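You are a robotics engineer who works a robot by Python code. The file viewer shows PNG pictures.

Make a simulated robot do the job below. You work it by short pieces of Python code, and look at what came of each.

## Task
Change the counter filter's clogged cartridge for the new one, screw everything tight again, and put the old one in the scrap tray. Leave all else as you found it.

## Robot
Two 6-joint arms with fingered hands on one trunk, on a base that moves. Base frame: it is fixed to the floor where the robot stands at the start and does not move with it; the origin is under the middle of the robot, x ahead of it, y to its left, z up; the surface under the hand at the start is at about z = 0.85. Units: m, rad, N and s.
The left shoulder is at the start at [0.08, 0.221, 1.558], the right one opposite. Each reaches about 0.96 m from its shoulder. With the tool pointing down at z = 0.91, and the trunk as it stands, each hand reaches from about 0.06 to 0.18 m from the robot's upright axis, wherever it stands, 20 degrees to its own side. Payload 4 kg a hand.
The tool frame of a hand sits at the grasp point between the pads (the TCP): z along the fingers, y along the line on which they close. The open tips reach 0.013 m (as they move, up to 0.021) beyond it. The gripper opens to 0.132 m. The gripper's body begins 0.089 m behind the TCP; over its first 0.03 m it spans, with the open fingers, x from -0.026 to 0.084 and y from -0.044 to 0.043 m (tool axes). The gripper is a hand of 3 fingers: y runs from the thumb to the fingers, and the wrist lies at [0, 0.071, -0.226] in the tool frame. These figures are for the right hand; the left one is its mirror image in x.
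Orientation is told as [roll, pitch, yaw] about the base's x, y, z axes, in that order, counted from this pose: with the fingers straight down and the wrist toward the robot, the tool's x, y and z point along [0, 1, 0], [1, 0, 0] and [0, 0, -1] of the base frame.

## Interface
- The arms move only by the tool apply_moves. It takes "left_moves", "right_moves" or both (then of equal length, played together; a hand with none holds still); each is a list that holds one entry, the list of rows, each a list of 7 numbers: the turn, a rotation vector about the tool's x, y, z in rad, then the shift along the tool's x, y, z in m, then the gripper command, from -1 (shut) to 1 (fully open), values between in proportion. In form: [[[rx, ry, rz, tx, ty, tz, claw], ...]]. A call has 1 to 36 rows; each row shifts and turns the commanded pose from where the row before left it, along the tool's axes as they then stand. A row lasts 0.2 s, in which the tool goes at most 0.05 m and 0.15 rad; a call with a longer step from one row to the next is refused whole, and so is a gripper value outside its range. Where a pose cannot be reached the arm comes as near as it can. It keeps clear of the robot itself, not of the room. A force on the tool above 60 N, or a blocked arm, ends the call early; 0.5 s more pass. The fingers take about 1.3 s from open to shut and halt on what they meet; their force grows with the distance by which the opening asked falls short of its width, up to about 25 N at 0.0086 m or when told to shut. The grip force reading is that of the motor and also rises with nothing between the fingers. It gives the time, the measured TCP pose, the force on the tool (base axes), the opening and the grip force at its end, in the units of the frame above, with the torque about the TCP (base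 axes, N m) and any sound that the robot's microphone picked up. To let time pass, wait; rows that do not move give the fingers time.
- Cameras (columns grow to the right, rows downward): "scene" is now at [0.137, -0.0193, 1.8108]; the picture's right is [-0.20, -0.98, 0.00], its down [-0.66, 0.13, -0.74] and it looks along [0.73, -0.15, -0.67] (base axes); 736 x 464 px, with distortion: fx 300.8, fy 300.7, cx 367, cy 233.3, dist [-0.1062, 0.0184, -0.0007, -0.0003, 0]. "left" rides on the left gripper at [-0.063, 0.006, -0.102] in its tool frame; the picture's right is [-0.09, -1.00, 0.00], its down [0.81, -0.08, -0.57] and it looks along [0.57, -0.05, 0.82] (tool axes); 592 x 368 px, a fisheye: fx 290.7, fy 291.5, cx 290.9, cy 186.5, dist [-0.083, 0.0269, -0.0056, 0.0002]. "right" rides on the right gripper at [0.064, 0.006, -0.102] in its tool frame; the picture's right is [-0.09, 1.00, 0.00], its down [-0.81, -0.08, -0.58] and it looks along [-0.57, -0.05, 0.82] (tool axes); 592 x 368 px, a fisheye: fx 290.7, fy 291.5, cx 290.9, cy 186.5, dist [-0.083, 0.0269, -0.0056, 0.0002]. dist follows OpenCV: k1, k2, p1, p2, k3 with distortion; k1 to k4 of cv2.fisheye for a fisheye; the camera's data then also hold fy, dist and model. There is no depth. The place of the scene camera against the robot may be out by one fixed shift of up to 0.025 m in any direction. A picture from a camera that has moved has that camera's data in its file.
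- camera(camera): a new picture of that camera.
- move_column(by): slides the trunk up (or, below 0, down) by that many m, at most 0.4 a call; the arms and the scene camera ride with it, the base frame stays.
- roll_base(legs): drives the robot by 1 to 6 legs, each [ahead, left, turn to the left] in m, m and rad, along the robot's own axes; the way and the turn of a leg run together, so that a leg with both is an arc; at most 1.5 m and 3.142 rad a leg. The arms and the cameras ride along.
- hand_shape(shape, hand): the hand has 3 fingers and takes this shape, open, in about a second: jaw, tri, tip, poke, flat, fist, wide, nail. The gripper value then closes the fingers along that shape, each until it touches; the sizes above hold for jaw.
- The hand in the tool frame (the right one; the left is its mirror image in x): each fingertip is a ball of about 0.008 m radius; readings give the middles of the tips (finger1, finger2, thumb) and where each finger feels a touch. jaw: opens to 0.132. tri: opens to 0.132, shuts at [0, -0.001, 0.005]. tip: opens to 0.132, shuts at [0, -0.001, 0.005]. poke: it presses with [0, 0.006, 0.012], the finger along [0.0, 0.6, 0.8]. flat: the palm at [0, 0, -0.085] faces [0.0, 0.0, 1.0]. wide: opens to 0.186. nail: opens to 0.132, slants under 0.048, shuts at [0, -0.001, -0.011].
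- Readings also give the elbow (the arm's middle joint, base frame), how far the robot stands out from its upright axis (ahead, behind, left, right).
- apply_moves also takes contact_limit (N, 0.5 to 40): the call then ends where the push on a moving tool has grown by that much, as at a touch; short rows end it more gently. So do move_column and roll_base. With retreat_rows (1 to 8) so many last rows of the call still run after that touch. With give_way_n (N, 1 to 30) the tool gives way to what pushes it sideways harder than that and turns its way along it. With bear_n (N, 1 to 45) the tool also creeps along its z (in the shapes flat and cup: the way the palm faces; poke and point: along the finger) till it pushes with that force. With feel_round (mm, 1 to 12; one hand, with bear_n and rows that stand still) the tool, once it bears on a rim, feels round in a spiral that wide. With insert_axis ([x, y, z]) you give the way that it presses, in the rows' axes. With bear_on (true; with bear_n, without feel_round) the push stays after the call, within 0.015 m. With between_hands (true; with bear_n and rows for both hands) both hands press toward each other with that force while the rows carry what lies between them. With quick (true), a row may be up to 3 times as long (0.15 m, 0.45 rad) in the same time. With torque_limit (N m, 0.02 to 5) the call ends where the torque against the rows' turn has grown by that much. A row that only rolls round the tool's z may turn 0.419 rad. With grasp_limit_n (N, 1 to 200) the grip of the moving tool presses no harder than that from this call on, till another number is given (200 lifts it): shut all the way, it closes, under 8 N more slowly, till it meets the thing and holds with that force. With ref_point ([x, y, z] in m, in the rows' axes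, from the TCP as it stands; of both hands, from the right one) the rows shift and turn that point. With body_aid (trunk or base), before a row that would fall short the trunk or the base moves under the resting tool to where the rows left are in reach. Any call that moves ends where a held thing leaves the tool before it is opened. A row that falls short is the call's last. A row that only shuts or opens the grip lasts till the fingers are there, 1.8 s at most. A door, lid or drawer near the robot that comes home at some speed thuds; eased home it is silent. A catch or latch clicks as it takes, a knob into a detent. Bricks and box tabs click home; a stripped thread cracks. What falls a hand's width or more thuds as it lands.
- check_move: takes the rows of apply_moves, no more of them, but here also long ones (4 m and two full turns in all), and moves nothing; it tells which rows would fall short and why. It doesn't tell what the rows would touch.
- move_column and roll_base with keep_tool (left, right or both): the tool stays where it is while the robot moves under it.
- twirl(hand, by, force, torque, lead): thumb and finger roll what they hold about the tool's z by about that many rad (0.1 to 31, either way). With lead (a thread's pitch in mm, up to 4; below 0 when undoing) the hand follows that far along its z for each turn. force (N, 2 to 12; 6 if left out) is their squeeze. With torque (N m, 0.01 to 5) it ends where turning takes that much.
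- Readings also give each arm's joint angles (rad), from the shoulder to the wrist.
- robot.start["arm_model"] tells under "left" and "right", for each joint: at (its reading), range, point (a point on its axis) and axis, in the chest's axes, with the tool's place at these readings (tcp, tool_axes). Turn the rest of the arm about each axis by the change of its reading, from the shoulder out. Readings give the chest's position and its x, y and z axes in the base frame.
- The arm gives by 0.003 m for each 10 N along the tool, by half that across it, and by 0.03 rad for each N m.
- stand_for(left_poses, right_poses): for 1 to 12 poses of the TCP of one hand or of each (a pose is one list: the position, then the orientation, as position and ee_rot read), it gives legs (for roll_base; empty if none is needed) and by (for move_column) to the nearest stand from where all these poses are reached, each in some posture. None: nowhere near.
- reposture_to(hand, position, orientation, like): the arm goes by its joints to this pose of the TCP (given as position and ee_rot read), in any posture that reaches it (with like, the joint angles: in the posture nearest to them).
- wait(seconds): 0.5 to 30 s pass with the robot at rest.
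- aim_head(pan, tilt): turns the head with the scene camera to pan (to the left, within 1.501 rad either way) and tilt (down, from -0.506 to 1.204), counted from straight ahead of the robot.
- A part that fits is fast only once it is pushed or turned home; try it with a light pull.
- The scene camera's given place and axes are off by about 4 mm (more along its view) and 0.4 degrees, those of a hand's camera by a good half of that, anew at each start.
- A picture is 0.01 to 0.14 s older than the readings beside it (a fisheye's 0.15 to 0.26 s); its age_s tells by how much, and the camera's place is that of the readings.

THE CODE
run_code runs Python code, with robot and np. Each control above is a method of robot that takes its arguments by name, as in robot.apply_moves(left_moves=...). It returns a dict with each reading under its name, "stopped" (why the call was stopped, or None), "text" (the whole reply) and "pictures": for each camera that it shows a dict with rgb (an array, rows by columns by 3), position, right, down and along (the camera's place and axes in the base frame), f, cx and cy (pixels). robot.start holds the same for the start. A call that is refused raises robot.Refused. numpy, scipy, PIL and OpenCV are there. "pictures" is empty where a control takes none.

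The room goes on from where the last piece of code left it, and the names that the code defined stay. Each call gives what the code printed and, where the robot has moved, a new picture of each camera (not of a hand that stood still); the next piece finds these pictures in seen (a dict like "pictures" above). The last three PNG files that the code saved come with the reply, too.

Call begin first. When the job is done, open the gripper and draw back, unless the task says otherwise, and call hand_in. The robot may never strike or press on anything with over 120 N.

Request:
begin()

```text
The code runs in /workdir/runs/start0.
clock: 0.0
left_position: [0.5678, 0.399, 0.942]
left_ee_rot: [0.0, 0.003, -0.001]
left_force: [-0.4, -0.4, 0.7]
left_wrist_torque: [0.04, -0.01, -0.02]
left_width: 0.1319
left_finger_force: 0.0
left_shape: jaw
left_fingertips: [[-0.012, 0.0739, 0.0051], [0.0124, 0.0743, 0.0049], [0.0, -0.0756, 0.0041]]
left_joint angles: [0.311, 0.656, 0.0, 0.688, -0.218, -2.005, -0.333]
left_elbow: [0.3243, 0.301, 1.287]
right_position: [0.6008, -0.2209, 0.9429]
right_ee_rot: [-0.001, 0.003, 0.0]
right_force: [-0.1, 1.0, 0.9]
right_wrist_torque: [0.01, -0.03, 0.02]
right_width: 0.1318
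right_finger_force: 0.0
right_shape: jaw
right_fingertips: [[0.0117, 0.0748, 0.0049], [-0.0119, 0.0749, 0.0053], [0.0003, -0.0749, 0.0037]]
right_joint angles: [0.0, 0.677, 0.0, 0.649, 0.0, -2.023, 0.0]
right_elbow: [0.3458, -0.221, 1.2912]
trunk travel left (down, up): [-0.811, 0.029]
robot x, y, heading: [-0.0006, -0.0007, -0.005]
stands out: [0.726, 0.29, 0.449, 0.292]
chest position: [0.0062, 0.0003, 1.5579]
chest axes: [[1.0, 0.0, -0.0033], [0.0, 1.0, -0.0006], [0.0033, 0.0006, 1.0]]
head pan, tilt: [-0.199, 0.733]
at 0 s; pictures: scene, right, left
```

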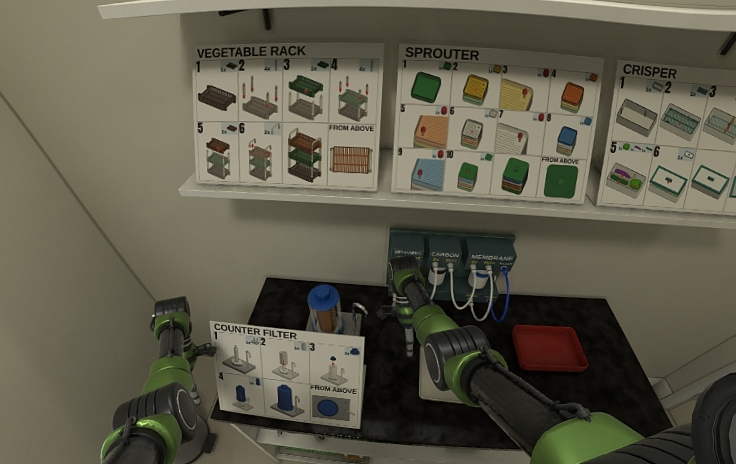

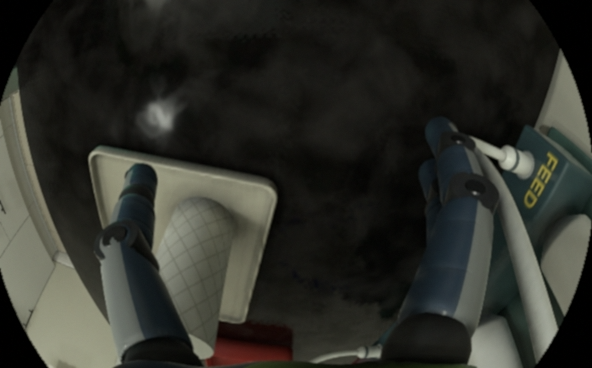

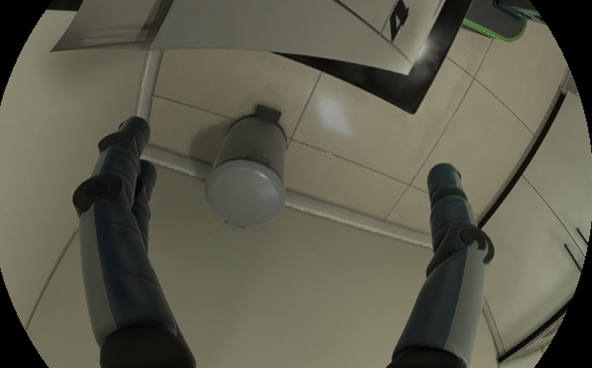

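```python
from PIL import Image
import cv2
print(robot.start.keys())
P=robot.start['pictures']
for k,v in P.items(): print(k,{a:(b if a!='rgb' else b.shape) for a,b in v.items()})
print(robot.start['arm_model'])
def crop(rgb,x0,y0,x1,y1,s,name):
    im=Image.fromarray(rgb[y0:y1,x0:x1]).resize((int((x1-x0)*s),int((y1-y0)*s)),Image.LANCZOS); im.save(name)
crop(P['scene']['rgb'],200,270,400,440,6,'a.png')
crop(P['scene']['rgb'],370,210,620,420,5,'b.png')
```

```text
dict_keys(['stopped', 'text', 'clock', 'left_position', 'left_ee_rot', 'left_force', 'left_wrist_torque', 'left_width', 'left_finger_force', 'left_shape', 'left_fingertips', 'left_joint angles', 'left_elbow', 'right_position', 'right_ee_rot', 'right_force', 'right_wrist_torque', 'right_width', 'right_finger_force', 'right_shape', 'right_fingertips', 'right_joint angles', 'right_elbow', 'trunk travel left (down, up)', 'robot x, y, heading', 'stands out', 'chest position', 'chest axes', 'head pan, tilt', 'pictures', 'arm_model'])
scene {'position': array([ 0.137 , -0.0193,  1.8108]), 'right': array([-0.197 , -0.9804,  0.0012]), 'down': array([-0.6583,  0.1314, -0.7412]), 'along': array([ 0.7265, -0.1468, -0.6713]), 'f': 300.8, 'cx': 367.0, 'cy': 233.3, 'fy': 300.7, 'dist': array([-0.1062,  0.0184, -0.0007, -0.0003,  0.    ]), 'model': 'radial', 'age_s': 0.067, 'rgb': (464, 736, 3)}
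right {'position': array([ 0.6066, -0.1574,  1.045 ]), 'right': array([ 9.958e-01, -9.200e-02, -4.000e-04]), 'down': array([-0.0751, -0.8154,  0.574 ]), 'along': array([-0.0532, -0.5715, -0.8189]), 'f': 290.7, 'cx': 290.9, 'cy': 186.5, 'fy': 291.5, 'dist': array([-0.083 ,  0.0269, -0.0056,  0.0002]), 'model': 'fisheye', 'age_s': 0.222, 'rgb': (368, 592, 3)}
left {'position': array([0.5749, 0.336 , 1.0432]), 'right': array([-0.9956, -0.0935,  0.002 ]), 'down': array([-0.0754,  0.8154,  0.574 ]), 'along': array([-0.0553,  0.5713, -0.8189]), 'f': 290.7, 'cx': 290.9, 'cy': 186.5, 'fy': 291.5, 'dist': array([-0.083 ,  0.0269, -0.0056,  0.0002]), 'model': 'fisheye', 'age_s': 0.172, 'rgb': (368, 592, 3)}
{'left': {'at': [0.30997, 0.65555, 0.0, 0.68783, -0.21729, -2.00608, -0.33371], 'range': [[-1.8675, 1.8675], [-1.15192, 2.16421], [0.0, 0.0], [0.03491, 2.56563], [-2.86234, 2.86234], [-2.00713, 2.00713], [-3.00197, 3.00197]], 'point': [[0.0746, 0.2199, 0.1041], [0.0749, 0.2199, 0.0005], [0.1405, 0.2409, -0.0884], [0.3221, 0.299, -0.2728], [0.4157, 0.3289, -0.3341], [0.6317, 0.3981, -0.3858], [0.587, 0.3981, -0.4397]], 'axis': [[-0.0033, -0.0006, 1.0], [0.305, -0.9523, 0.0005], [0.0, 0.0, 0.0], [0.305, -0.9523, 0.0005], [-0.9285, -0.2973, 0.2223], [0.2522, -0.9447, -0.2098], [0.6385, -0.0004, 0.7696]], 'slides': [False, False, False, False, False, False, False], 'tcp': [0.5622, 0.3982, -0.6118], 'tool_axes': [[-0.0002, 1.0, 0.0007], [1.0, 0.0002, 0.0055], [0.0055, 0.0007, -1.0]]}, 'right': {'at': [0.0, 0.67719, 0.0, 0.64961, 0.0, -2.02301, 0.0], 'range': [[-1.8675, 1.8675], [-1.15192, 2.16421], [0.0, 0.0], [0.03491, 2.56563], [-2.86234, 2.86234], [-2.00713, 2.00713], [-3.00197, 3.00197]], 'point': [[0.0746, -0.2218, 0.1039], [0.0749, -0.2217, 0.0003], [0.1457, -0.2217, -0.0872],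 [0.3403, -0.2216, -0.2673], [0.4375, -0.2215, -0.3303], [0.6634, -0.2215, -0.3858], [0.6187, -0.2214, -0.4396]], 'axis': [[0.0033, 0.0006, -1.0], [0.0, -1.0, -0.0006], [0.0, 0.0, 0.0], [0.0, -1.0, -0.0006], [0.9711, 0.0002, -0.2385], [0.0, -1.0, -0.0006], [-0.6388, 0.0004, -0.7694]], 'slides': [False, False, False, False, False, False, False], 'tcp': [0.5939, -0.2213, -0.6117], 'tool_axes': [[-0.0001, 1.0, 0.0006], [1.0, 0.0001, 0.0052], [0.0052, 0.0006, -1.0]]}}
at 0 s; pictures: a.png, b.png
```

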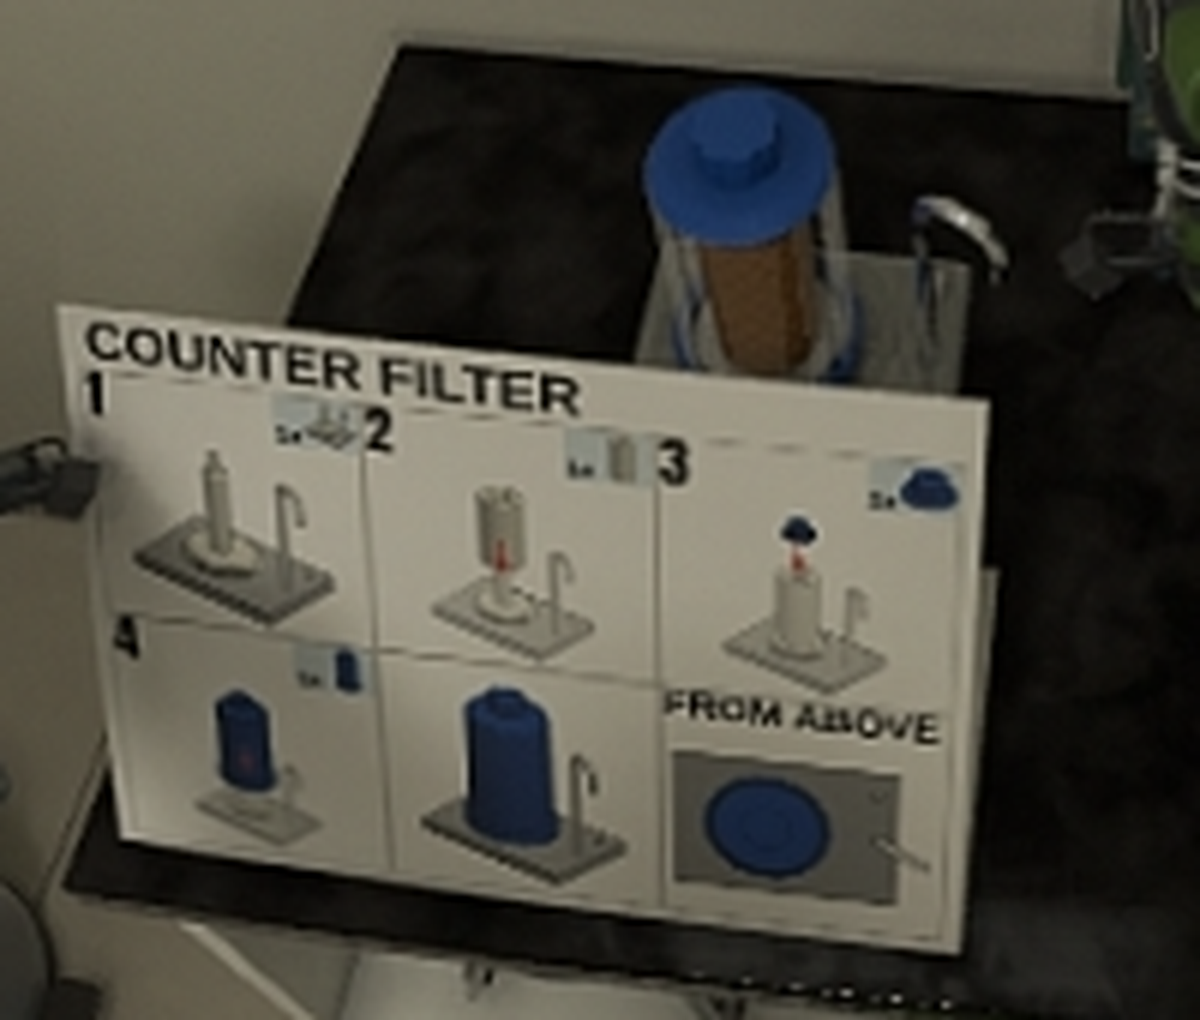

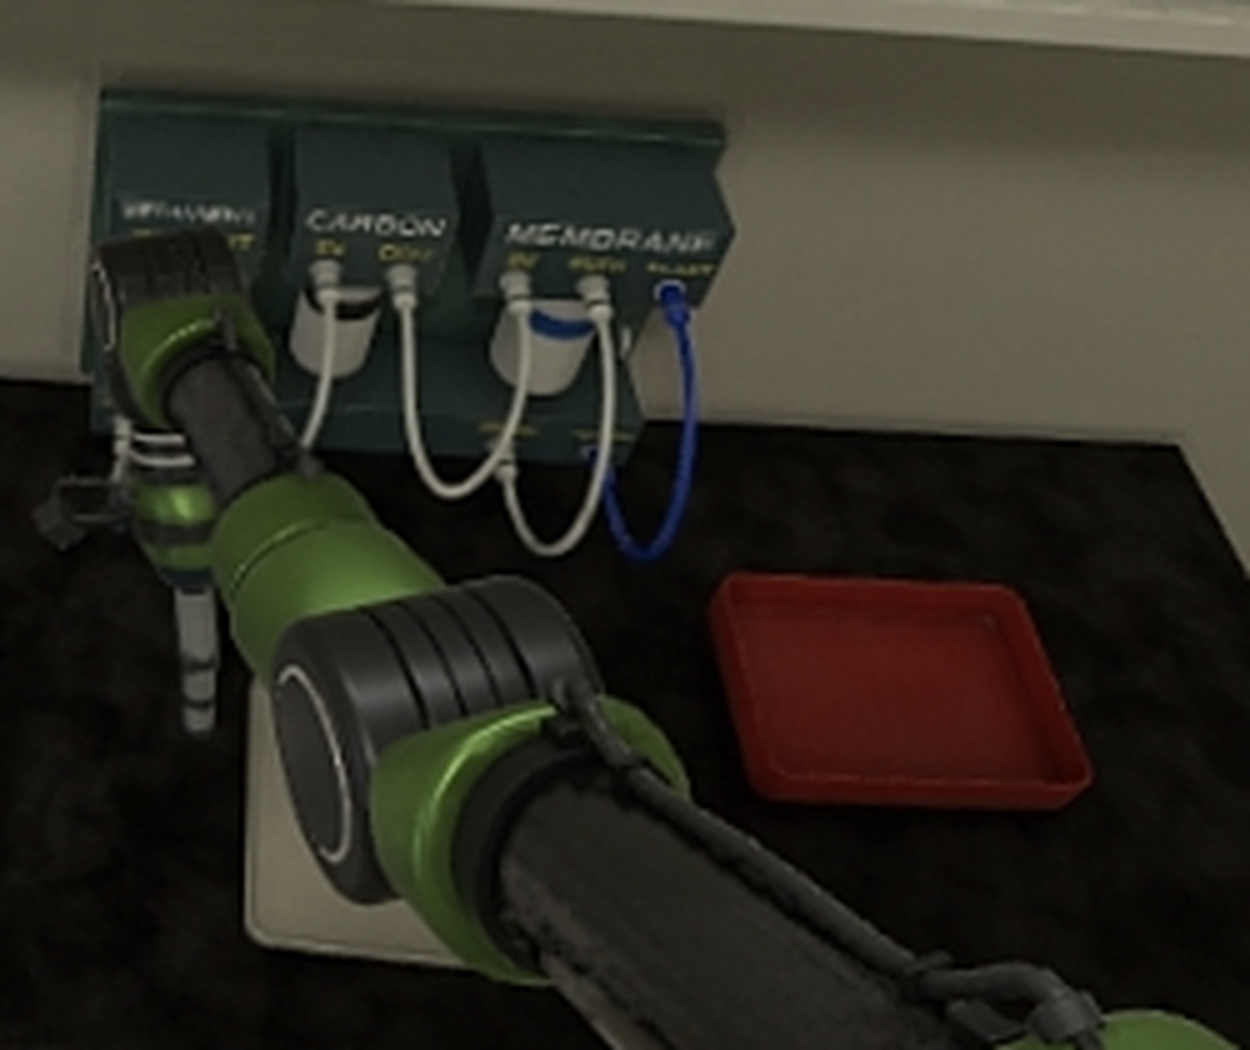

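```python
from scipy.spatial.transform import Rotation as Rot
from PIL import ImageDraw
np.set_printoptions(precision=4,suppress=True,linewidth=160)
R0=np.array([[0,1,0],[1,0,0],[0,0,-1.]]).T
def rpy2R(r): return Rot.from_euler('xyz',r).as_matrix()@R0
def R2rpy(R): return Rot.from_matrix(R@R0.T).as_euler('xyz')
def KK(c): return np.array([[c['f'],0,c['cx']],[0,c['fy'],c['cy']],[0,0,1.]])
def CR(c):
    M=np.array([c['right'],c['down'],c['along']],float); u,s,vt=np.linalg.svd(M); return u@vt
def ray(c,u,v):
    p=np.array([[[u,v]]],float)
    if c['model']=='fisheye':
        xd=(u-c['cx'])/c['f']; yd=(v-c['cy'])/c['fy']; td=np.hypot(xd,yd); k=c['dist']; t=td
        for i in range(30):
            t-= (t*(1+k[0]*t**2+k[1]*t**4+k[2]*t**6+k[3]*t**8)-td)/(1+3*k[0]*t**2+5*k[1]*t**4+7*k[2]*t**6+9*k[3]*t**8)
        d=np.array([np.sin(t)*xd/max(td,1e-9),np.sin(t)*yd/max(td,1e-9),np.cos(t)])
    else:
        q=cv2.undistortPointsIter(p,KK(c),np.array(c['dist'],float),None,None,(3,100,1e-9))[0,0]; d=np.array([q[0],q[1],1.])
    d=CR(c).T@d; return d/np.linalg.norm(d)
def proj(c,X):
    X=np.atleast_2d(np.array(X,float)); Y=(X-c['position'])@CR(c).T
    if c['model']=='fisheye':
        r=np.hypot(Y[:,0],Y[:,1]); t=np.arctan2(r,Y[:,2]); k=c['dist']; td=t*(1+k[0]*t**2+k[1]*t**4+k[2]*t**6+k[3]*t**8)
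        return np.c_[c['cx']+c['f']*td*Y[:,0]/np.maximum(r,1e-9),c['cy']+c['fy']*td*Y[:,1]/np.maximum(r,1e-9)]
    return cv2.projectPoints(Y,np.zeros(3),np.zeros(3),KK(c),np.array(c['dist'],float))[0][:,0]
def onz(c,u,v,z):
    d=ray(c,u,v); return c['position']+d*(z-c['position'][2])/d[2]
def tri(obs):
    A=np.zeros((3,3));b=np.zeros(3)
    for c,u,v in obs:
        d=ray(c,u,v);M=np.eye(3)-np.outer(d,d);A+=M;b+=M@c['position']
    X=np.linalg.solve(A,b); return X,[np.round(proj(c,X)[0]-[u,v],1) for c,u,v in obs]
S0=P['scene']
for n,(u,v) in dict(tabBL=(267,278),tabFL=(211,417),tabBR=(606,299),cardBL=(220,410),cardBR=(360,428),plateBR=(361,314),plateBL=(312,311),redFL=(522,370),redFR=(583,371),redBL=(517,328),whiteFL=(420,398)).items():
    print(n,onz(S0,u,v,0.85))
for z in (0.95,1.0,1.05,1.1): print(z,'knob',onz(S0,323,291,z),'cardTL',onz(S0,209.5,321,z),'TR',onz(S0,365,337,z))
for z in (1.2,1.3,1.4): print(z,'shelf',onz(S0,180,190,z),onz(S0,600,220,z))
```

```text
tabBL [0.9875 0.2304 0.85  ]
tabFL [0.4718 0.3833 0.85  ]
tabBR [ 0.5937 -1.1064  0.85  ]
cardBL [0.4885 0.3583 0.85  ]
cardBR [ 0.3695 -0.047   0.85  ]
plateBR [ 0.7456 -0.1202  0.85  ]
plateBL [0.7932 0.057  0.85  ]
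redFL [ 0.4212 -0.5966  0.85  ]
redFR [ 0.3638 -0.8012  0.85  ]
redBL [ 0.5668 -0.6631  0.85  ]
whiteFL [ 0.4149 -0.2404  0.85  ]
0.95 knob [0.801  0.0049 0.95  ] cardTL [0.7453 0.3904 0.95  ] TR [ 0.5975 -0.1066  0.95  ]
1.0 knob [0.7624 0.0035 1.    ] cardTL [0.71   0.3666 1.    ] TR [ 0.5707 -0.1015  1.    ]
1.05 knob [0.7238 0.0021 1.05  ] cardTL [0.6746 0.3428 1.05  ] TR [ 0.544  -0.0964  1.05  ]
1.1 knob [0.6853 0.0007 1.1   ] cardTL [0.6393 0.319  1.1   ] TR [ 0.5172 -0.0913  1.1   ]
1.2 shelf [1.1753 0.4928 1.2   ] [ 0.7079 -0.9468  1.2   ]
1.3 shelf [1.0053 0.409  1.3   ] [ 0.6144 -0.795   1.3   ]
1.4 shelf [0.8353 0.3251 1.4   ] [ 0.5209 -0.6431  1.4   ]
at 0 s; pictures: none, as the robot has not moved
```

```python
AM=robot.start['arm_model']
ST={k:v for k,v in robot.start.items()}
def upd(r):
    for k,v in r.items():
        if k not in('pictures',): ST[k]=v
    return r
def pose(h): return np.array(ST[h+'_position'],float),rpy2R(ST[h+'_ee_rot'])
def fk(h,q,chest=None,full=False):
    m=AM[h]; R=np.eye(3); t=np.zeros(3); pts=[]
    for i in range(7):
        p=np.array(m['point'][i]); a=np.array(m['axis'][i],float)
        pts.append(R@p+t)
        if np.linalg.norm(a)<.5: continue
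        a=a/np.linalg.norm(a); Ri=Rot.from_rotvec(a*(q[i]-m['at'][i])).as_matrix()
        t=t+R@(p-Ri@p); R=R@Ri
    P=R@np.array(m['tcp'])+t; A=R@np.array(m['tool_axes']).T
    if chest is None: chest=(np.array(ST['chest position']),np.array(ST['chest axes']).T)
    cp,cR=chest
    if full: return cR@P+cp,cR@A,np.array([cR@x+cp for x in pts])
    return cR@P+cp,cR@A
from scipy.optimize import least_squares
def ik(h,p,R,q0,chest=None):
    idx=[0,1,3,4,5,6]; rg=np.array(AM[h]['range'])[idx]
    def f(x):
        q=np.zeros(7);q[idx]=x;P,A=fk(h,q,chest)
        return np.r_[P-p,0.2*Rot.from_matrix(A@R.T).as_rotvec()]
    x0=np.clip(np.array(q0,float)[idx],rg[:,0]+1e-3,rg[:,1]-1e-3)
    s=least_squares(f,x0,bounds=(rg[:,0],rg[:,1]),max_nfev=60); q=np.zeros(7);q[idx]=s.x
    return q,np.linalg.norm(s.fun)
for h in('left','right'): print(fk(h,ST[h+'_joint angles'],full=True),pose(h))
views={}
r=upd(robot.aim_head(pan=0.0,tilt=0.6)); print(r['text'][:300], r['pictures'].keys())
r=robot.camera(camera='scene'); views['s1']=r['pictures']['scene']
r=upd(robot.aim_head(pan=0.0,tilt=1.2))
r=robot.camera(camera='scene'); views['s2']=r['pictures']['scene']
r=upd(robot.aim_head(pan=-0.9,tilt=0.8))
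r=robot.camera(camera='scene'); views['s3']=r['pictures']['scene']
r=upd(robot.aim_head(pan=0.8,tilt=0.8))
r=robot.camera(camera='scene'); views['s4']=r['pictures']['scene']
r=upd(robot.aim_head(pan=-0.1,tilt=0.8))
Image.fromarray(np.vstack([np.hstack([views['s1']['rgb'],views['s2']['rgb']]),np.hstack([views['s4']['rgb'],views['s3']['rgb']])])).save('a.png')
for k in views: print(k,views[k]['position'])
```

```text
(array([0.5667, 0.399 , 0.9442]), array([[-0.0014,  1.    ,  0.0036],
       [ 1.    ,  0.0014,  0.0017],
       [ 0.0017,  0.0036, -1.    ]]), array([[0.0811, 0.2203, 1.6616],
       [0.0811, 0.2202, 1.558 ],
       [0.1464, 0.2412, 1.4689],
       [0.3274, 0.2994, 1.284 ],
       [0.4208, 0.3294, 1.2224],
       [0.6366, 0.3988, 1.1701],
       [0.5918, 0.3988, 1.1163]])) (array([0.5678, 0.399 , 0.942 ]), array([[ 0.001,  1.   , -0.003],
       [ 1.   , -0.001,  0.   ],
       [ 0.   , -0.003, -1.   ]]))
(array([ 0.5978, -0.2214,  0.9441]), array([[-0.0001,  1.    ,  0.0011],
       [ 1.    ,  0.0001,  0.    ],
       [ 0.    ,  0.0011, -1.    ]]), array([[ 0.0811, -0.2214,  1.6617],
       [ 0.0811, -0.2214,  1.5581],
       [ 0.1516, -0.2215,  1.4703],
       [ 0.3456, -0.2215,  1.2896],
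       [ 0.4425, -0.2214,  1.2262],
       [ 0.6682, -0.2214,  1.1697],
       [ 0.6233, -0.2214,  1.1161]])) (array([ 0.6008, -0.2209,  0.9429]), array([[-0.   ,  1.   , -0.003],
       [ 1.   ,  0.   , -0.001],
       [-0.001, -0.003, -1.   ]]))
clock: 1.1
left_position: [0.5677, 0.3988, 0.9424]
left_ee_rot: [-0.002, 0.003, -0.001]
left_force: [0.1, -0.3, 0.6]
left_wrist_torque: [-0.03, -0.02, 0.02]
left_width: 0.1319
left_finger_force: 0.0
left_shape: jaw
left_fingertips: [[-0.012, 0.0739, 0.0051], [0.0124, 0.0743, 0.0049], [0.0, -0.0756,  dict_keys([])
s1 [0.1461 0.0007 1.8249]
s2 [0.1016 0.0009 1.7709]
s3 [ 0.0975 -0.0765  1.8041]
s4 [0.1051 0.0718 1.804 ]
at 8 s; pictures: scene, a.png
```

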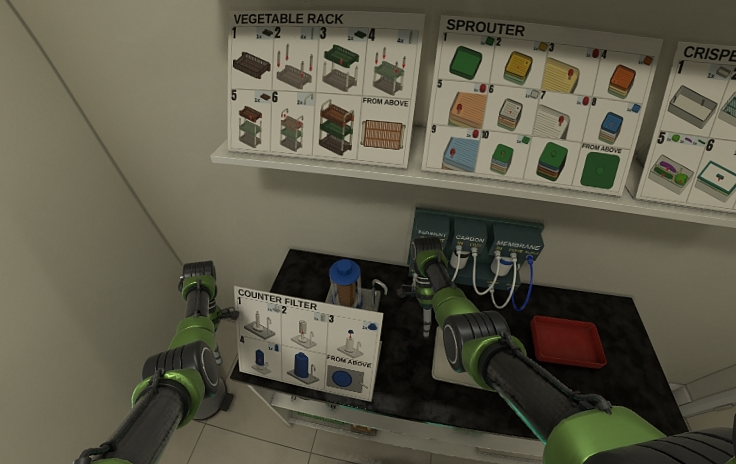

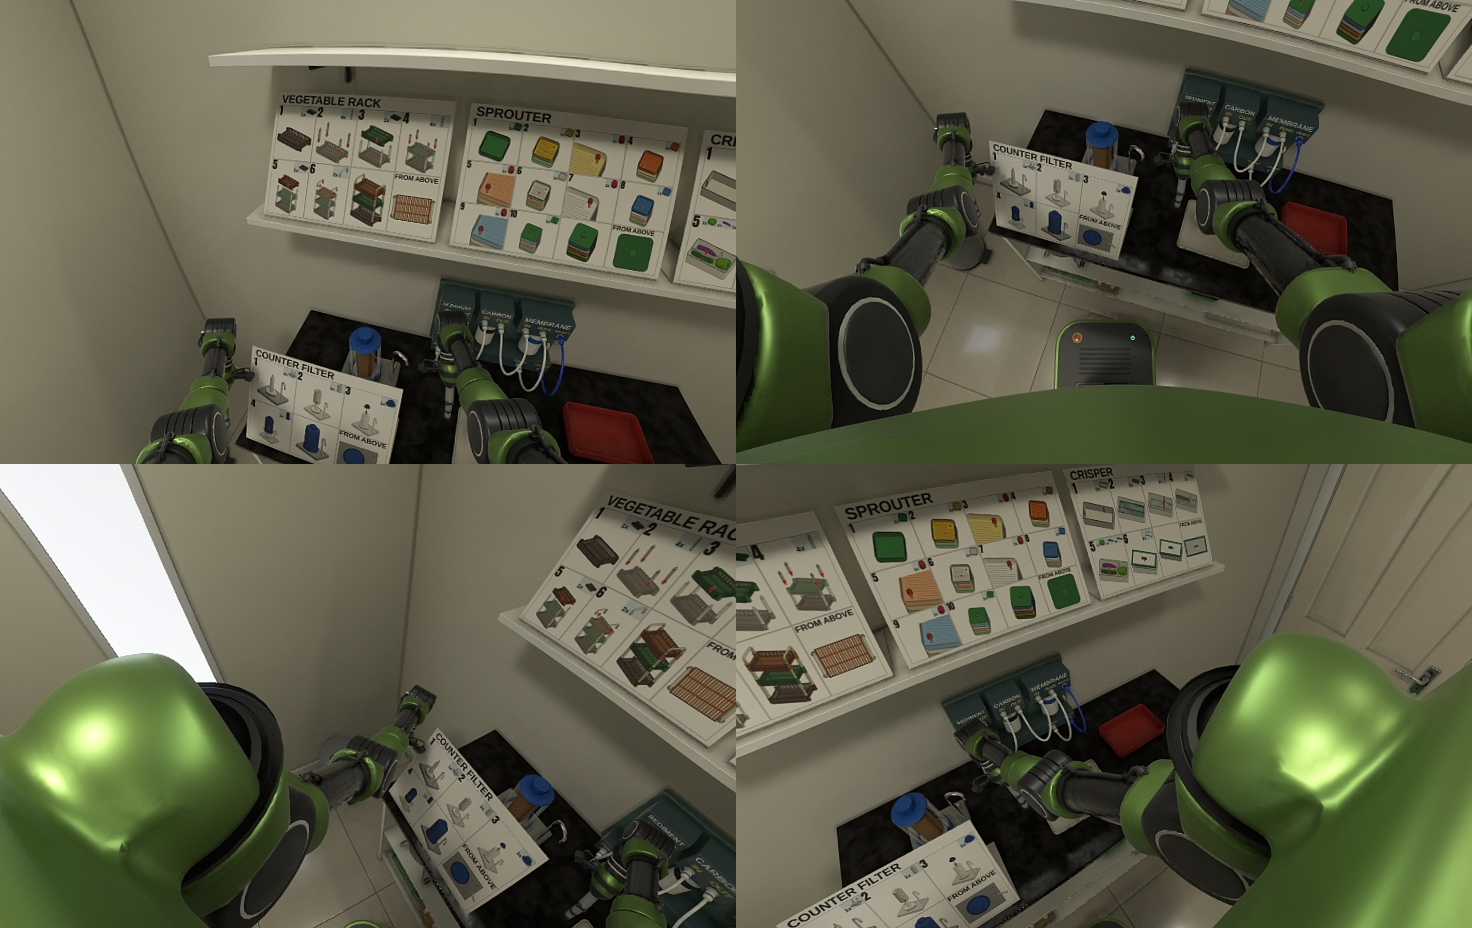

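```python
s1,s2,s3,s4=[views[k] for k in('s1','s2','s3','s4')]
def mont(items,name,s=8,r=25,cols=4):
    T=[]
    for c,u,v in items:
        u0,v0=int(round(u)),int(round(v)); rgb=np.pad(c['rgb'],((r,r),(r,r),(0,0)))
        im=Image.fromarray(rgb[v0:v0+2*r+1,u0:u0+2*r+1]).resize(((2*r+1)*s,)*2,Image.BICUBIC); d=ImageDraw.Draw(im)
        x=(u-u0+r+.5)*s;y=(v-v0+r+.5)*s
        d.line([x-10,y,x+10,y],fill=(255,0,0));d.line([x,y-10,x,y+10],fill=(255,0,0));d.text((3,3),f'{u:.1f},{v:.1f}',fill=(255,255,0));T.append(np.array(im))
    while len(T)%cols: T.append(T[0]*0)
    Image.fromarray(np.vstack([np.hstack(T[i:i+cols]) for i in range(0,len(T),cols)])).save(name)
o1=[(s1,247,218),(s4,498,152),(S0,179,189)]
o2=[(s1,365,335),(s2,367,131),(s4,537,323),(s3,172,340)]
o3=[(s1,404,389),(s2,401,176),(s4,549,397),(s3,237,355)]
o4=[(s1,252,346),(s2,253,141),(s4,432,264),(S0,209.5,321)]
for o in(o1,o2,o3,o4): print(tri(o))
mont(o1+[o1[0]]+o2+o3+o4,'a.png',s=6,r=20)
```

```text
(array([0.8309, 0.3243, 1.4029]), [array([0.1, 0.3]), array([ 0.4, -1.4]), array([0.4, 1. ])])
(array([0.7844, 0.0034, 0.96  ]), [array([0.6, 0.6]), array([-0.9,  0.3]), array([ 0.7, -0.8]), array([ 0.2, -0.1])])
(array([ 0.5363, -0.0963,  1.0651]), [array([0. , 0.7]), array([1.5, 2. ]), array([-0.2, -1.2]), array([-2.1, -0.8])])
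(array([0.7155, 0.3706, 0.9921]), [array([-0.2, -0.2]), array([-0.7,  2. ]), array([ 1.8, -0.8]), array([-0.1,  0. ])])
at 8 s; pictures: a.png
```

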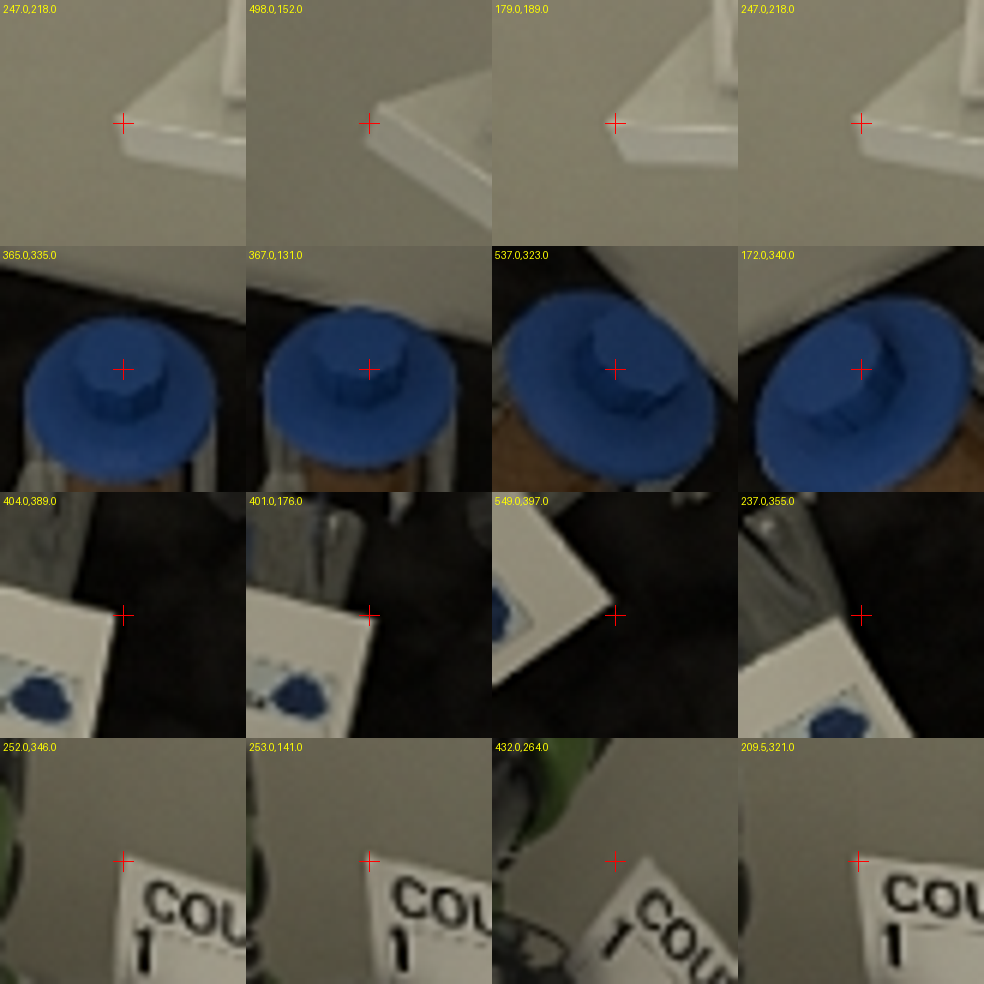

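```python
CL={'left':1.0,'right':1.0}
def mkrows(p0,Ra,p1,Rb,claw,step=0.03,rstep=0.12,n=None):
    rv=Rot.from_matrix(Rb@Ra.T).as_rotvec()
    if n is None: n=max(1,int(np.ceil(max(np.linalg.norm(p1-p0)/step,np.linalg.norm(rv)/rstep))))
    rows=[];R=Ra
    for i in range(n):
        rows.append(list(map(float,np.r_[R.T@rv/n,R.T@(p1-p0)/n,claw]))); R=Rot.from_rotvec(rv/n).as_matrix()@R
    return rows
def brief(r,h):
    print(h,'t',r['clock'],'p',r[h+'_position'],'rpy',r[h+'_ee_rot'],'F',r[h+'_force'],'T',r[h+'_wrist_torque'],'w',r[h+'_width'],'gf',r[h+'_finger_force'],'| stop:',r['stopped'])
    known=set(robot.start.keys())
    ex={k:v for k,v in r.items() if k not in known}
    if ex: print('   extra',ex)
def rows_(h,rows,quiet=False,**kw):
    r=None
    for i in range(0,len(rows),36):
        r=upd(robot.apply_moves(**{h+'_moves':[rows[i:i+36]]},**kw)); CL[h]=rows[min(i+35,len(rows)-1)][6]
        if r['stopped']: break
    if not quiet or r['stopped']: brief(r,h)
    return r
def go(h,p=None,R=None,claw=None,step=0.03,rstep=0.12,hold=0,quiet=False,**kw):
    p0,Ra=pose(h); p=p0 if p is None else np.array(p,float); R=Ra if R is None else R
    claw=CL[h] if claw is None else claw
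    rows=mkrows(p0,Ra,p,R,claw,step,rstep)+[[0,0,0,0,0,0,claw]]*hold
    return rows_(h,rows,quiet,**kw)
def yawR(a): return rpy2R([0,0,a])
def cam(n): return robot.camera(camera=n)['pictures'][n]
def simpath(h,poses,q=None,chest=None,n=6,pr=True):
    q=np.array(ST[h+'_joint angles']) if q is None else q
    p0,Ra=fk(h,q,chest)
    for p,R in poses:
        rv=Rot.from_matrix(R@Ra.T).as_rotvec(); em=0; dq=0
        for s in np.linspace(0,1,n+1)[1:]:
            qn,e=ik(h,p0+s*(np.array(p)-p0),Rot.from_rotvec(rv*s).as_matrix()@Ra,q,chest); em=max(em,e); dq=max(dq,abs(qn-q).max()); q=qn
        P,A,pts=fk(h,q,chest,True)
        if pr: print(np.array(p),R2rpy(R).round(2),'q',q.round(2),'err %.4f dq %.2f'%(em,dq),'elb',pts[3].round(2),'wr',pts[5].round(2))
        p0,Ra=np.array(p),R
    return q
simpath('right',[([0.55,-0.22,1.0],yawR(0)),([0.52,-0.22,1.1],yawR(0)),([0.52,-0.25,1.1],yawR(.8)),([0.52,-0.25,1.1],yawR(1.6)),([0.55,-0.25,1.1],yawR(2.4))])
simpath('right',[([0.55,-0.22,1.0],yawR(0)),([0.52,-0.22,1.1],yawR(0)),([0.52,-0.25,1.1],yawR(-.8)),([0.52,-0.25,1.1],yawR(-1.6)),([0.55,-0.25,1.1],yawR(-2.4))])
simpath('right',[([0.55,-0.22,1.1],rpy2R([0,-0.4,0])),([0.55,-0.25,1.1],rpy2R([0,-0.4,.8]))])
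```

```text
[ 0.55 -0.22  1.  ] [0. 0. 0.] q [-0.    1.01  0.    0.03  0.   -1.96  0.  ] err 0.0549 dq 0.24 elb [ 0.42 -0.22  1.39] wr [ 0.7  -0.22  1.19]
[ 0.52 -0.22  1.1 ] [0. 0. 0.] q [-0.    1.08  0.    0.03  0.   -2.01  0.  ] err 0.1231 dq 0.05 elb [ 0.43 -0.22  1.42] wr [ 0.72 -0.22  1.23]
[ 0.52 -0.25  1.1 ] [0.  0.  0.8] q [-0.03  1.1   0.    0.03 -0.49 -2.01 -0.84] err 0.1227 dq 0.17 elb [ 0.43 -0.21  1.42] wr [ 0.73 -0.2   1.24]
[ 0.52 -0.25  1.1 ] [0.  0.  1.6] q [-0.11  1.1   0.    0.03 -0.73 -1.8  -1.44] err 0.1452 dq 0.10 elb [ 0.43 -0.18  1.42] wr [ 0.72 -0.15  1.24]
[ 0.55 -0.25  1.1 ] [0.  0.  2.4] q [-0.07  1.13  0.    0.03 -0.59 -1.37 -2.17] err 0.1625 dq 0.14 elb [ 0.44 -0.2   1.43] wr [ 0.73 -0.17  1.26]
[ 0.55 -0.22  1.  ] [0. 0. 0.] q [-0.    1.01  0.    0.03  0.   -1.96  0.  ] err 0.0549 dq 0.24 elb [ 0.42 -0.22  1.39] wr [ 0.7  -0.22  1.19]
[ 0.52 -0.22  1.1 ] [0. 0. 0.] q [-0.    1.08  0.    0.03  0.   -2.01  0.  ] err 0.1231 dq 0.05 elb [ 0.43 -0.22  1.42] wr [ 0.72 -0.22  1.23]
[ 0.52 -0.25  1.1 ] [ 0.   0.  -0.8] q [ 0.14  1.1   0.    0.03  0.43 -2.01  0.75] err 0.1227 dq 0.14 elb [ 0.43 -0.27  1.42] wr [ 0.72 -0.31  1.24]
[ 0.52 -0.25  1.1 ] [ 0.   0.  -1.6] q [ 0.23  1.1   0.    0.03  0.71 -1.86  1.33] err 0.1395 dq 0.10 elb [ 0.42 -0.3   1.42] wr [ 0.71 -0.37  1.24]
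[ 0.55 -0.25  1.1 ] [ 0.   0.  -2.4] q [ 0.21  1.13  0.    0.03  0.65 -1.43  2.03] err 0.1578 dq 0.13 elb [ 0.43 -0.29  1.43] wr [ 0.72 -0.36  1.26]
[ 0.55 -0.22  1.1 ] [ 0.  -0.4  0. ] q [-0.    0.05  0.    1.94  0.   -2.01  0.  ] err 0.0636 dq 0.61 elb [ 0.14 -0.22  1.19] wr [ 0.47 -0.22  1.29]
[ 0.55 -0.25  1.1 ] [-0.  -0.4  0.8] q [ 0.12  0.16  0.    1.87 -0.25 -2.01 -1.06] err 0.0630 dq 0.19 elb [ 0.18 -0.23  1.19] wr [ 0.5  -0.27  1.31]
at 8 s; pictures: none, as the robot has not moved
```

```python
import time
def aik(h,p,R,chest=None):
    """analytic seeds + list of solutions within limits"""
    if chest is None: chest=(np.array(ST['chest position']),np.array(ST['chest axes']).T)
    cp,cR=chest; m=AM[h]
    pc=cR.T@(np.array(p)-cp); Rc=cR.T@R
    A0=np.array(m['tool_axes']).T; wl=A0.T@(np.array(m['point'][5])-np.array(m['tcp']))
    w=pc+Rc@wl
    S=np.array(m['point'][1]);E=np.array(m['point'][3]);W=np.array(m['point'][5]);at=m['at']
    L1=np.linalg.norm(E-S);L2=np.linalg.norm(W-E)
    def sl(v): return np.arctan2(v[2],np.hypot(v[0],v[1]))
    d=w-S;D=np.linalg.norm(d)
    if D>L1+L2-1e-4: return []
    az=np.arctan2(d[1],d[0])-np.arctan2((W-S)[1],(W-S)[0])
    b=np.arccos(np.clip((D*D-L1*L1-L2*L2)/(2*L1*L2),-1,1)); a1=np.arctan2(L2*np.sin(b),L1+L2*np.cos(b))
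    out=[]
    for sg in(1,-1):
        q=np.array(at,float); q[0]+=az*np.sign(m['axis'][0][2]); q[1]+=sl(d)-sg*a1-sl(E-S); q[3]+=sg*b-(sl(W-E)-sl(E-S))
        ax=[np.array(a,float)/max(np.linalg.norm(a),1e-9) for a in m['axis']]
        Rp=np.eye(3)
        for i in(0,1,3): Rp=Rp@Rot.from_rotvec(ax[i]*(q[i]-at[i])).as_matrix()
        M=Rp.T@Rc@A0.T
        # zero wrist
        Z=Rot.from_rotvec(-ax[4]*at[4]).as_matrix(); a6=Z@ax[5]; Z2=Z@Rot.from_rotvec(-ax[5]*at[5]).as_matrix(); a7=Z2@ax[6]
        Z3=Z2@Rot.from_rotvec(-ax[6]*at[6]).as_matrix()
        M=M@Z3.T
        x=ax[4];y=a6-x*(a6@x);y/=np.linalg.norm(y);B=np.c_[x,y,np.cross(x,y)]
        e=Rot.from_matrix(B.T@M@B).as_euler('XYX'); s7=np.sign(a7@x)
        for e2 in(e,np.array([e[0]+np.pi,-e[1],e[2]+np.pi])):
            qq=q.copy(); qq[4:]=(np.array([e2[0],e2[1],e2[2]*s7])+np.pi)%(2*np.pi)-np.pi
            rg=np.array(m['range'])
            if np.all(qq>=rg[:,0]-1e-6) and np.all(qq<=rg[:,1]+1e-6): out.append(qq)
    return out
p,R=pose('right'); 
for q in aik('right',[0.55,-0.25,1.1],yawR(2.4)): print(q,fk('right',q)[0],R2rpy(fk('right',q)[1]))
for z in(0.9,0.97,1.03,1.1,1.2):
  for x in(0.4,0.5,0.6,0.65,0.7,0.75):
    s=''
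    for y in np.radians(np.arange(-180,181,10)):
        so=aik('right',[x,-0.221,z],yawR(y)); a=any(q[5]<0 for q in so); b=any(q[5]>0 for q in so)
        s+='B' if a and b else 'n' if a else 'f' if b else '.'
    print(z,x,s)
```

```text
[-0.0459  0.1651  0.      1.9075  2.6683  1.5415  0.6709] [ 0.55 -0.25  1.1 ] [ 0.0001 -0.      2.3999]
[-0.0459  0.1651  0.      1.9075 -0.4733 -1.5415 -2.4707] [ 0.5501 -0.25    1.1   ] [0.     0.0003 2.3999]
0.9 0.4 .nBBBBBBBBBBB...........BBBBBBBBBBBn.
0.9 0.5 .nBBBBBBBBBBBB.........BBBBBBBBBBBBn.
0.9 0.6 .nBBBBBBBBBBBBB.......BBBBBBBBBBBBBn.
0.9 0.65 .nBBBBBBBB.................BBBBBBBBn.
0.9 0.7 .nBBBB.........................BBBBn.
0.9 0.75 .....................................
0.97 0.4 .nBBBBBBBBB...............BBBBBBBBBn.
0.97 0.5 .nBBBBBBBBBB.............BBBBBBBBBBn.
0.97 0.6 .nBBBBBBBBBBBB.........BBBBBBBBBBBBn.
0.97 0.65 .nBBBBBBBBBBBB.........BBBBBBBBBBBBn.
0.97 0.7 .nBBBBBBBB.................BBBBBBBBn.
0.97 0.75 .nBBB...........................BBBn.
1.03 0.4 .nBBBBBBBB.................BBBBBBBBn.
1.03 0.5 .nnBBBBBBBB...............BBBBBBBBnn.
1.03 0.6 .nnBBBBBBBBB.............BBBBBBBBBnn.
1.03 0.65 .nnBBBBBBBBBB...........BBBBBBBBBBnn.
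1.03 0.7 .nBBBBBBBBBB.............BBBBBBBBBBn.
1.03 0.75 .nBBBBBB.....................BBBBBBn.
1.1 0.4 .nBBBBBBB....................BBBBBBn.
1.1 0.5 .nnBBBBBB...................BBBBBBnn.
1.1 0.6 .nnBBBBBBB.................BBBBBBBnn.
1.1 0.65 .nnBBBBBBBB...............BBBBBBBBnn.
1.1 0.7 .nnBBBBBBBBBB..B.....B..BBBBBBBBBBnn.
1.1 0.75 .nnBBBBBBB.................BBBBBBBnn.
1.2 0.4 .nBBBB.........................BBBBn.
1.2 0.5 ..nBBBB.......................BBBBnn.
1.2 0.6 .nnBBBBB.....................BBBBBnn.
1.2 0.65 .nnBBBBBB...................BBBBBBnn.
1.2 0.7 .nnBBBBBBB.................BBBBBBBnn.
1.2 0.75 .nnBBBBBBBBBB...........BBBBBBBBBBnn.
at 8 s; pictures: none, as the robot has not moved
```

```python
c=P['right']
for u,v in[(200,197),(178,205),(232,215),(190,358),(213,355)]: print(onz(c,u,v,0.89))
for u,v in[(92,150),(276,183),(245,322)]: print('tray',onz(c,u,v,0.86))
ims=[]
for pan in(1.5,-1.5):
    upd(robot.aim_head(pan=pan,tilt=0.6)); ims.append(cam('scene')['rgb'])
upd(robot.aim_head(pan=-0.1,tilt=0.8))
Image.fromarray(np.hstack(ims)).save('a.png')
```

```text
[ 0.5325 -0.2686  0.89  ]
[ 0.5128 -0.2744  0.89  ]
[ 0.5523 -0.2864  0.89  ]
[ 0.3941 -0.6017  0.89  ]
[ 0.4468 -0.5717  0.89  ]
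tray [ 0.4227 -0.2311  0.86  ]
tray [ 0.5834 -0.2822  0.86  ]
tray [ 0.5118 -0.5042  0.86  ]
at 15 s; pictures: scene, a.png
```

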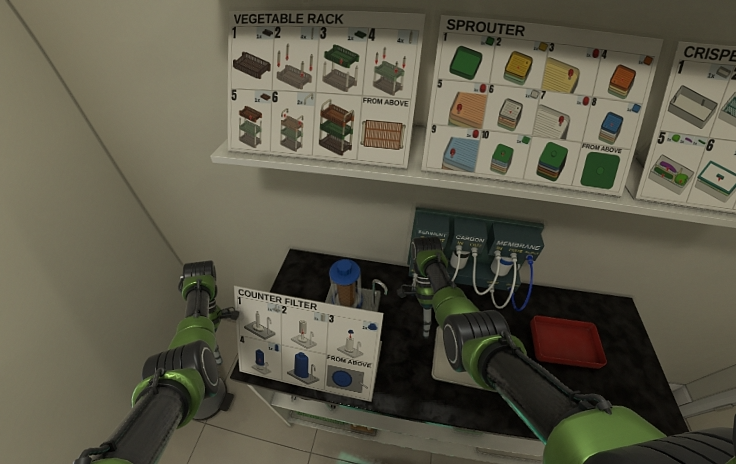

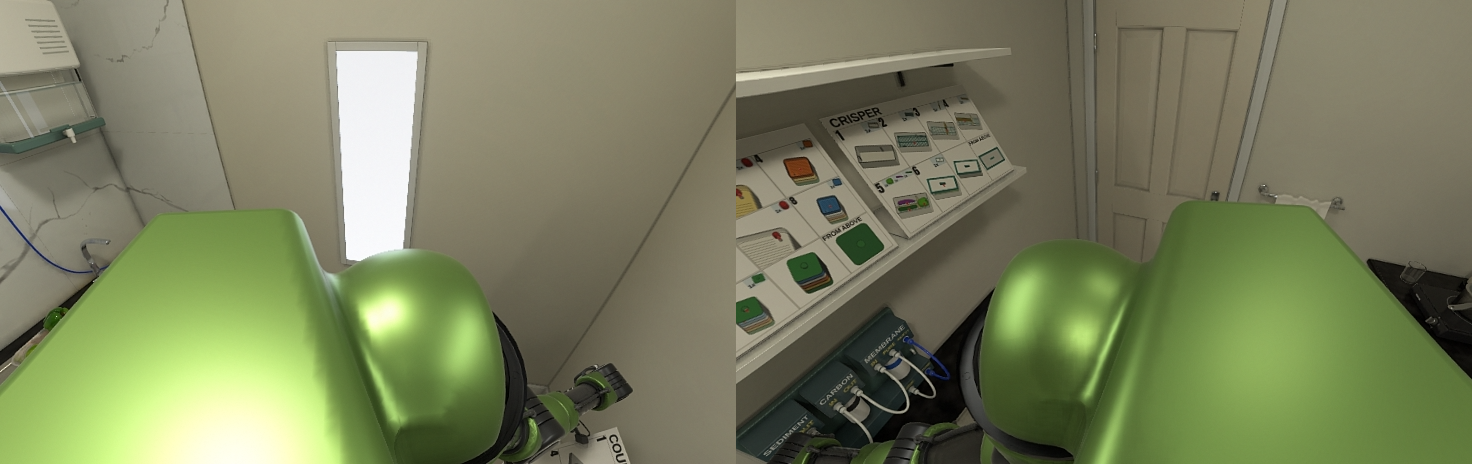

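```python
r=upd(robot.move_column(by=0.025)); brief(r,'right')
r=upd(robot.roll_base(legs=[[-0.25,0,0]])); print(r['text'])
views['s5']=cam('scene'); views['r5']=cam('right'); views['l5']=cam('left')
```

```text
right t 16.0 p [0.601, -0.2196, 0.9656] rpy [-0.003, 0.003, 0.0] F [0.6, -0.8, -0.6] T [-0.01, 0.0, 0.04] w 0.1315 gf 0.1 | stop: None
clock: 18.7
left_position: [0.3255, 0.3972, 0.9663]
left_ee_rot: [-0.002, 0.005, -0.004]
left_force: [0.1, 0.0, -0.5]
left_wrist_torque: [-0.02, -0.01, 0.01]
left_width: 0.1319
left_finger_force: 0.2
left_shape: jaw
left_fingertips: [[-0.012, 0.0739, 0.0051], [0.0124, 0.0743, 0.0049], [0.0, -0.0756, 0.0041]]
left_joint angles: [0.311, 0.656, 0.0, 0.691, -0.218, -2.011, -0.335]
left_elbow: [0.0833, 0.3, 1.3097]
right_position: [0.3556, -0.2215, 0.9672]
right_ee_rot: [-0.001, 0.004, -0.003]
right_force: [1.1, -0.2, 0.5]
right_wrist_torque: [0.01, 0.0, 0.03]
right_width: 0.1314
right_finger_force: 0.0
right_shape: jaw
right_fingertips: [[0.0123, 0.0745, 0.005], [-0.0119, 0.0749, 0.0053], [0.0003, -0.0749, 0.0037]]
right_joint angles: [0.0, 0.675, 0.0, 0.656, 0.0, -2.03, 0.0]
right_elbow: [0.0986, -0.2227, 1.3128]
trunk travel left (down, up): [-0.835, 0.005]
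robot x, y, heading: [-0.2452, 0.001, -0.002]
stands out: [0.728, 0.29, 0.449, 0.292]
chest position: [-0.2372, 0.0014, 1.5826]
chest axes: [[1.0, -0.0035, -0.0046], [0.0035, 1.0, -0.0005], [0.0046, 0.0005, 1.0]]
head pan, tilt: [-0.099, 0.799]
at 19 s; pictures: scene, right, left
```

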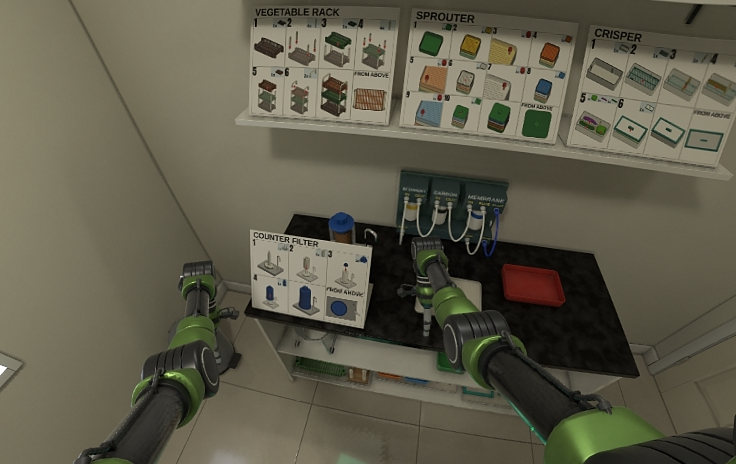

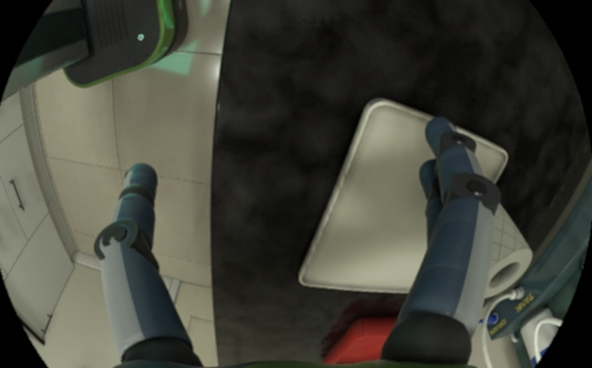

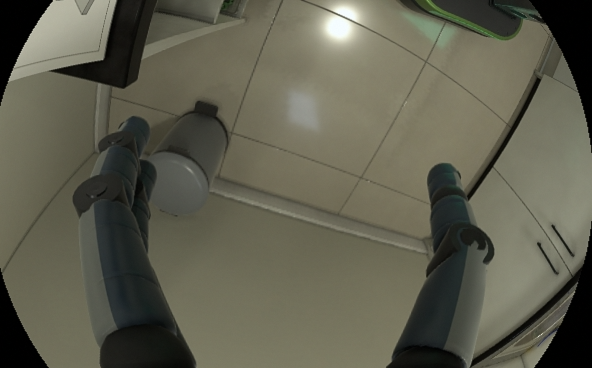

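```python
def simpath(h,poses,q=None,chest=None,n=10,pr=True):
    q=np.array(ST[h+'_joint angles']) if q is None else q
    p0,Ra=fk(h,q,chest); ok=True
    for p,R in poses:
        rv=Rot.from_matrix(R@Ra.T).as_rotvec(); s_=''; dq=0
        for s in np.linspace(0,1,n+1)[1:]:
            so=aik(h,p0+s*(np.array(p)-p0),Rot.from_rotvec(rv*s).as_matrix()@Ra,chest)
            if not so: s_+='x'; ok=False; continue
            qn=min(so,key=lambda a:abs(a-q).max()); d=abs(qn-q).max(); dq=max(dq,d); s_+='.' if d<0.8 else 'J'; ok&=d<0.8; q=qn
        P_,A,pts=fk(h,q,chest,True)
        if pr: print(np.array(p).round(3),R2rpy(R).round(2),s_,'q',q.round(2),'dq %.2f'%dq,'elb',pts[3].round(2),'wr',pts[5].round(2))
        p0,Ra=np.array(p),R
    return q,ok
simpath('right',[([0.36,-0.22,0.98],rpy2R([0,-0.5,0])),([0.36,-0.22,1.05],rpy2R([0,-0.9,0])),([0.36,-0.22,1.08],rpy2R([0,-0.5,0])@Rot.from_rotvec([0,0,-1.2]).as_matrix()),([0.36,-0.22,1.12],yawR(2.2))])
s5=views['s5']
o1=[(s1,246,217),(s4,499.5,149),(S0,177.5,188.5),(s5,235,118)]
o2=[(s1,364.5,333),(s2,365.5,128.5),(s4,540,321),(s3,167,339),(s5,342,217)]
o3=[(s1,402.5,388.5),(s2,402,177),(s4,549,394.5),(s3,233,355),(s5,372,246)]
o4=[(s1,252,345),(s2,252.5,140),(s4,437,263),(S0,209,320),(s5,250,229)]
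for o in(o1,o2,o3,o4): print(tri(o))
```

```text
[ 0.36 -0.22  0.98] [ 0.  -0.5  0. ] xxxx...... q [-0.    0.26  0.    1.37  0.   -1.83  0.  ] dq 0.46 elb [-0.03 -0.22  1.23] wr [ 0.31 -0.22  1.21]
[ 0.36 -0.22  1.05] [ 0.  -0.9  0. ] .......... q [-0.    0.03  0.    1.76 -0.   -1.59  0.  ] dq 0.05 elb [-0.11 -0.22  1.21] wr [ 0.23 -0.22  1.25]
[ 0.36 -0.22  1.08] [-0.47 -0.17  1.24] .......... q [-0.15  0.18  0.    1.7  -0.68 -1.75 -1.05] dq 0.11 elb [-0.06 -0.2   1.22] wr [ 0.27 -0.15  1.29]
[ 0.36 -0.22  1.12] [0.  0.  2.2] .......... q [-0.12  0.33  0.    1.66 -0.6  -1.6  -2.22] dq 0.12 elb [-0.01 -0.2   1.24] wr [ 0.32 -0.16  1.35]
(array([0.7732, 0.2989, 1.4416]), [array([0.1, 0.3]), array([1.7, 0. ]), array([-0.2, -0.1]), array([-1.1,  0.4])])
(array([0.7224, 0.0043, 1.0523]), [array([0.7, 0.9]), array([ 0.2, -1.3]), array([ 1.6, -0.2]), array([-0.2,  0.4]), array([-1.3,  1.1])])
(array([ 0.5127, -0.0881,  1.1128]), [array([0.6, 0.9]), array([-0.2, -1. ]), array([1.7, 0.7]), array([-1.6,  0.1]), array([-0.4,  1.3])])
(array([0.6357, 0.3173, 1.11  ]), [array([0.2, 0.5]), array([-0.3, -0.8]), array([1.3, 0.5]), array([-0.4,  0. ]), array([-0.9,  0.6])])
at 19 s; pictures: none, as the robot has not moved
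```

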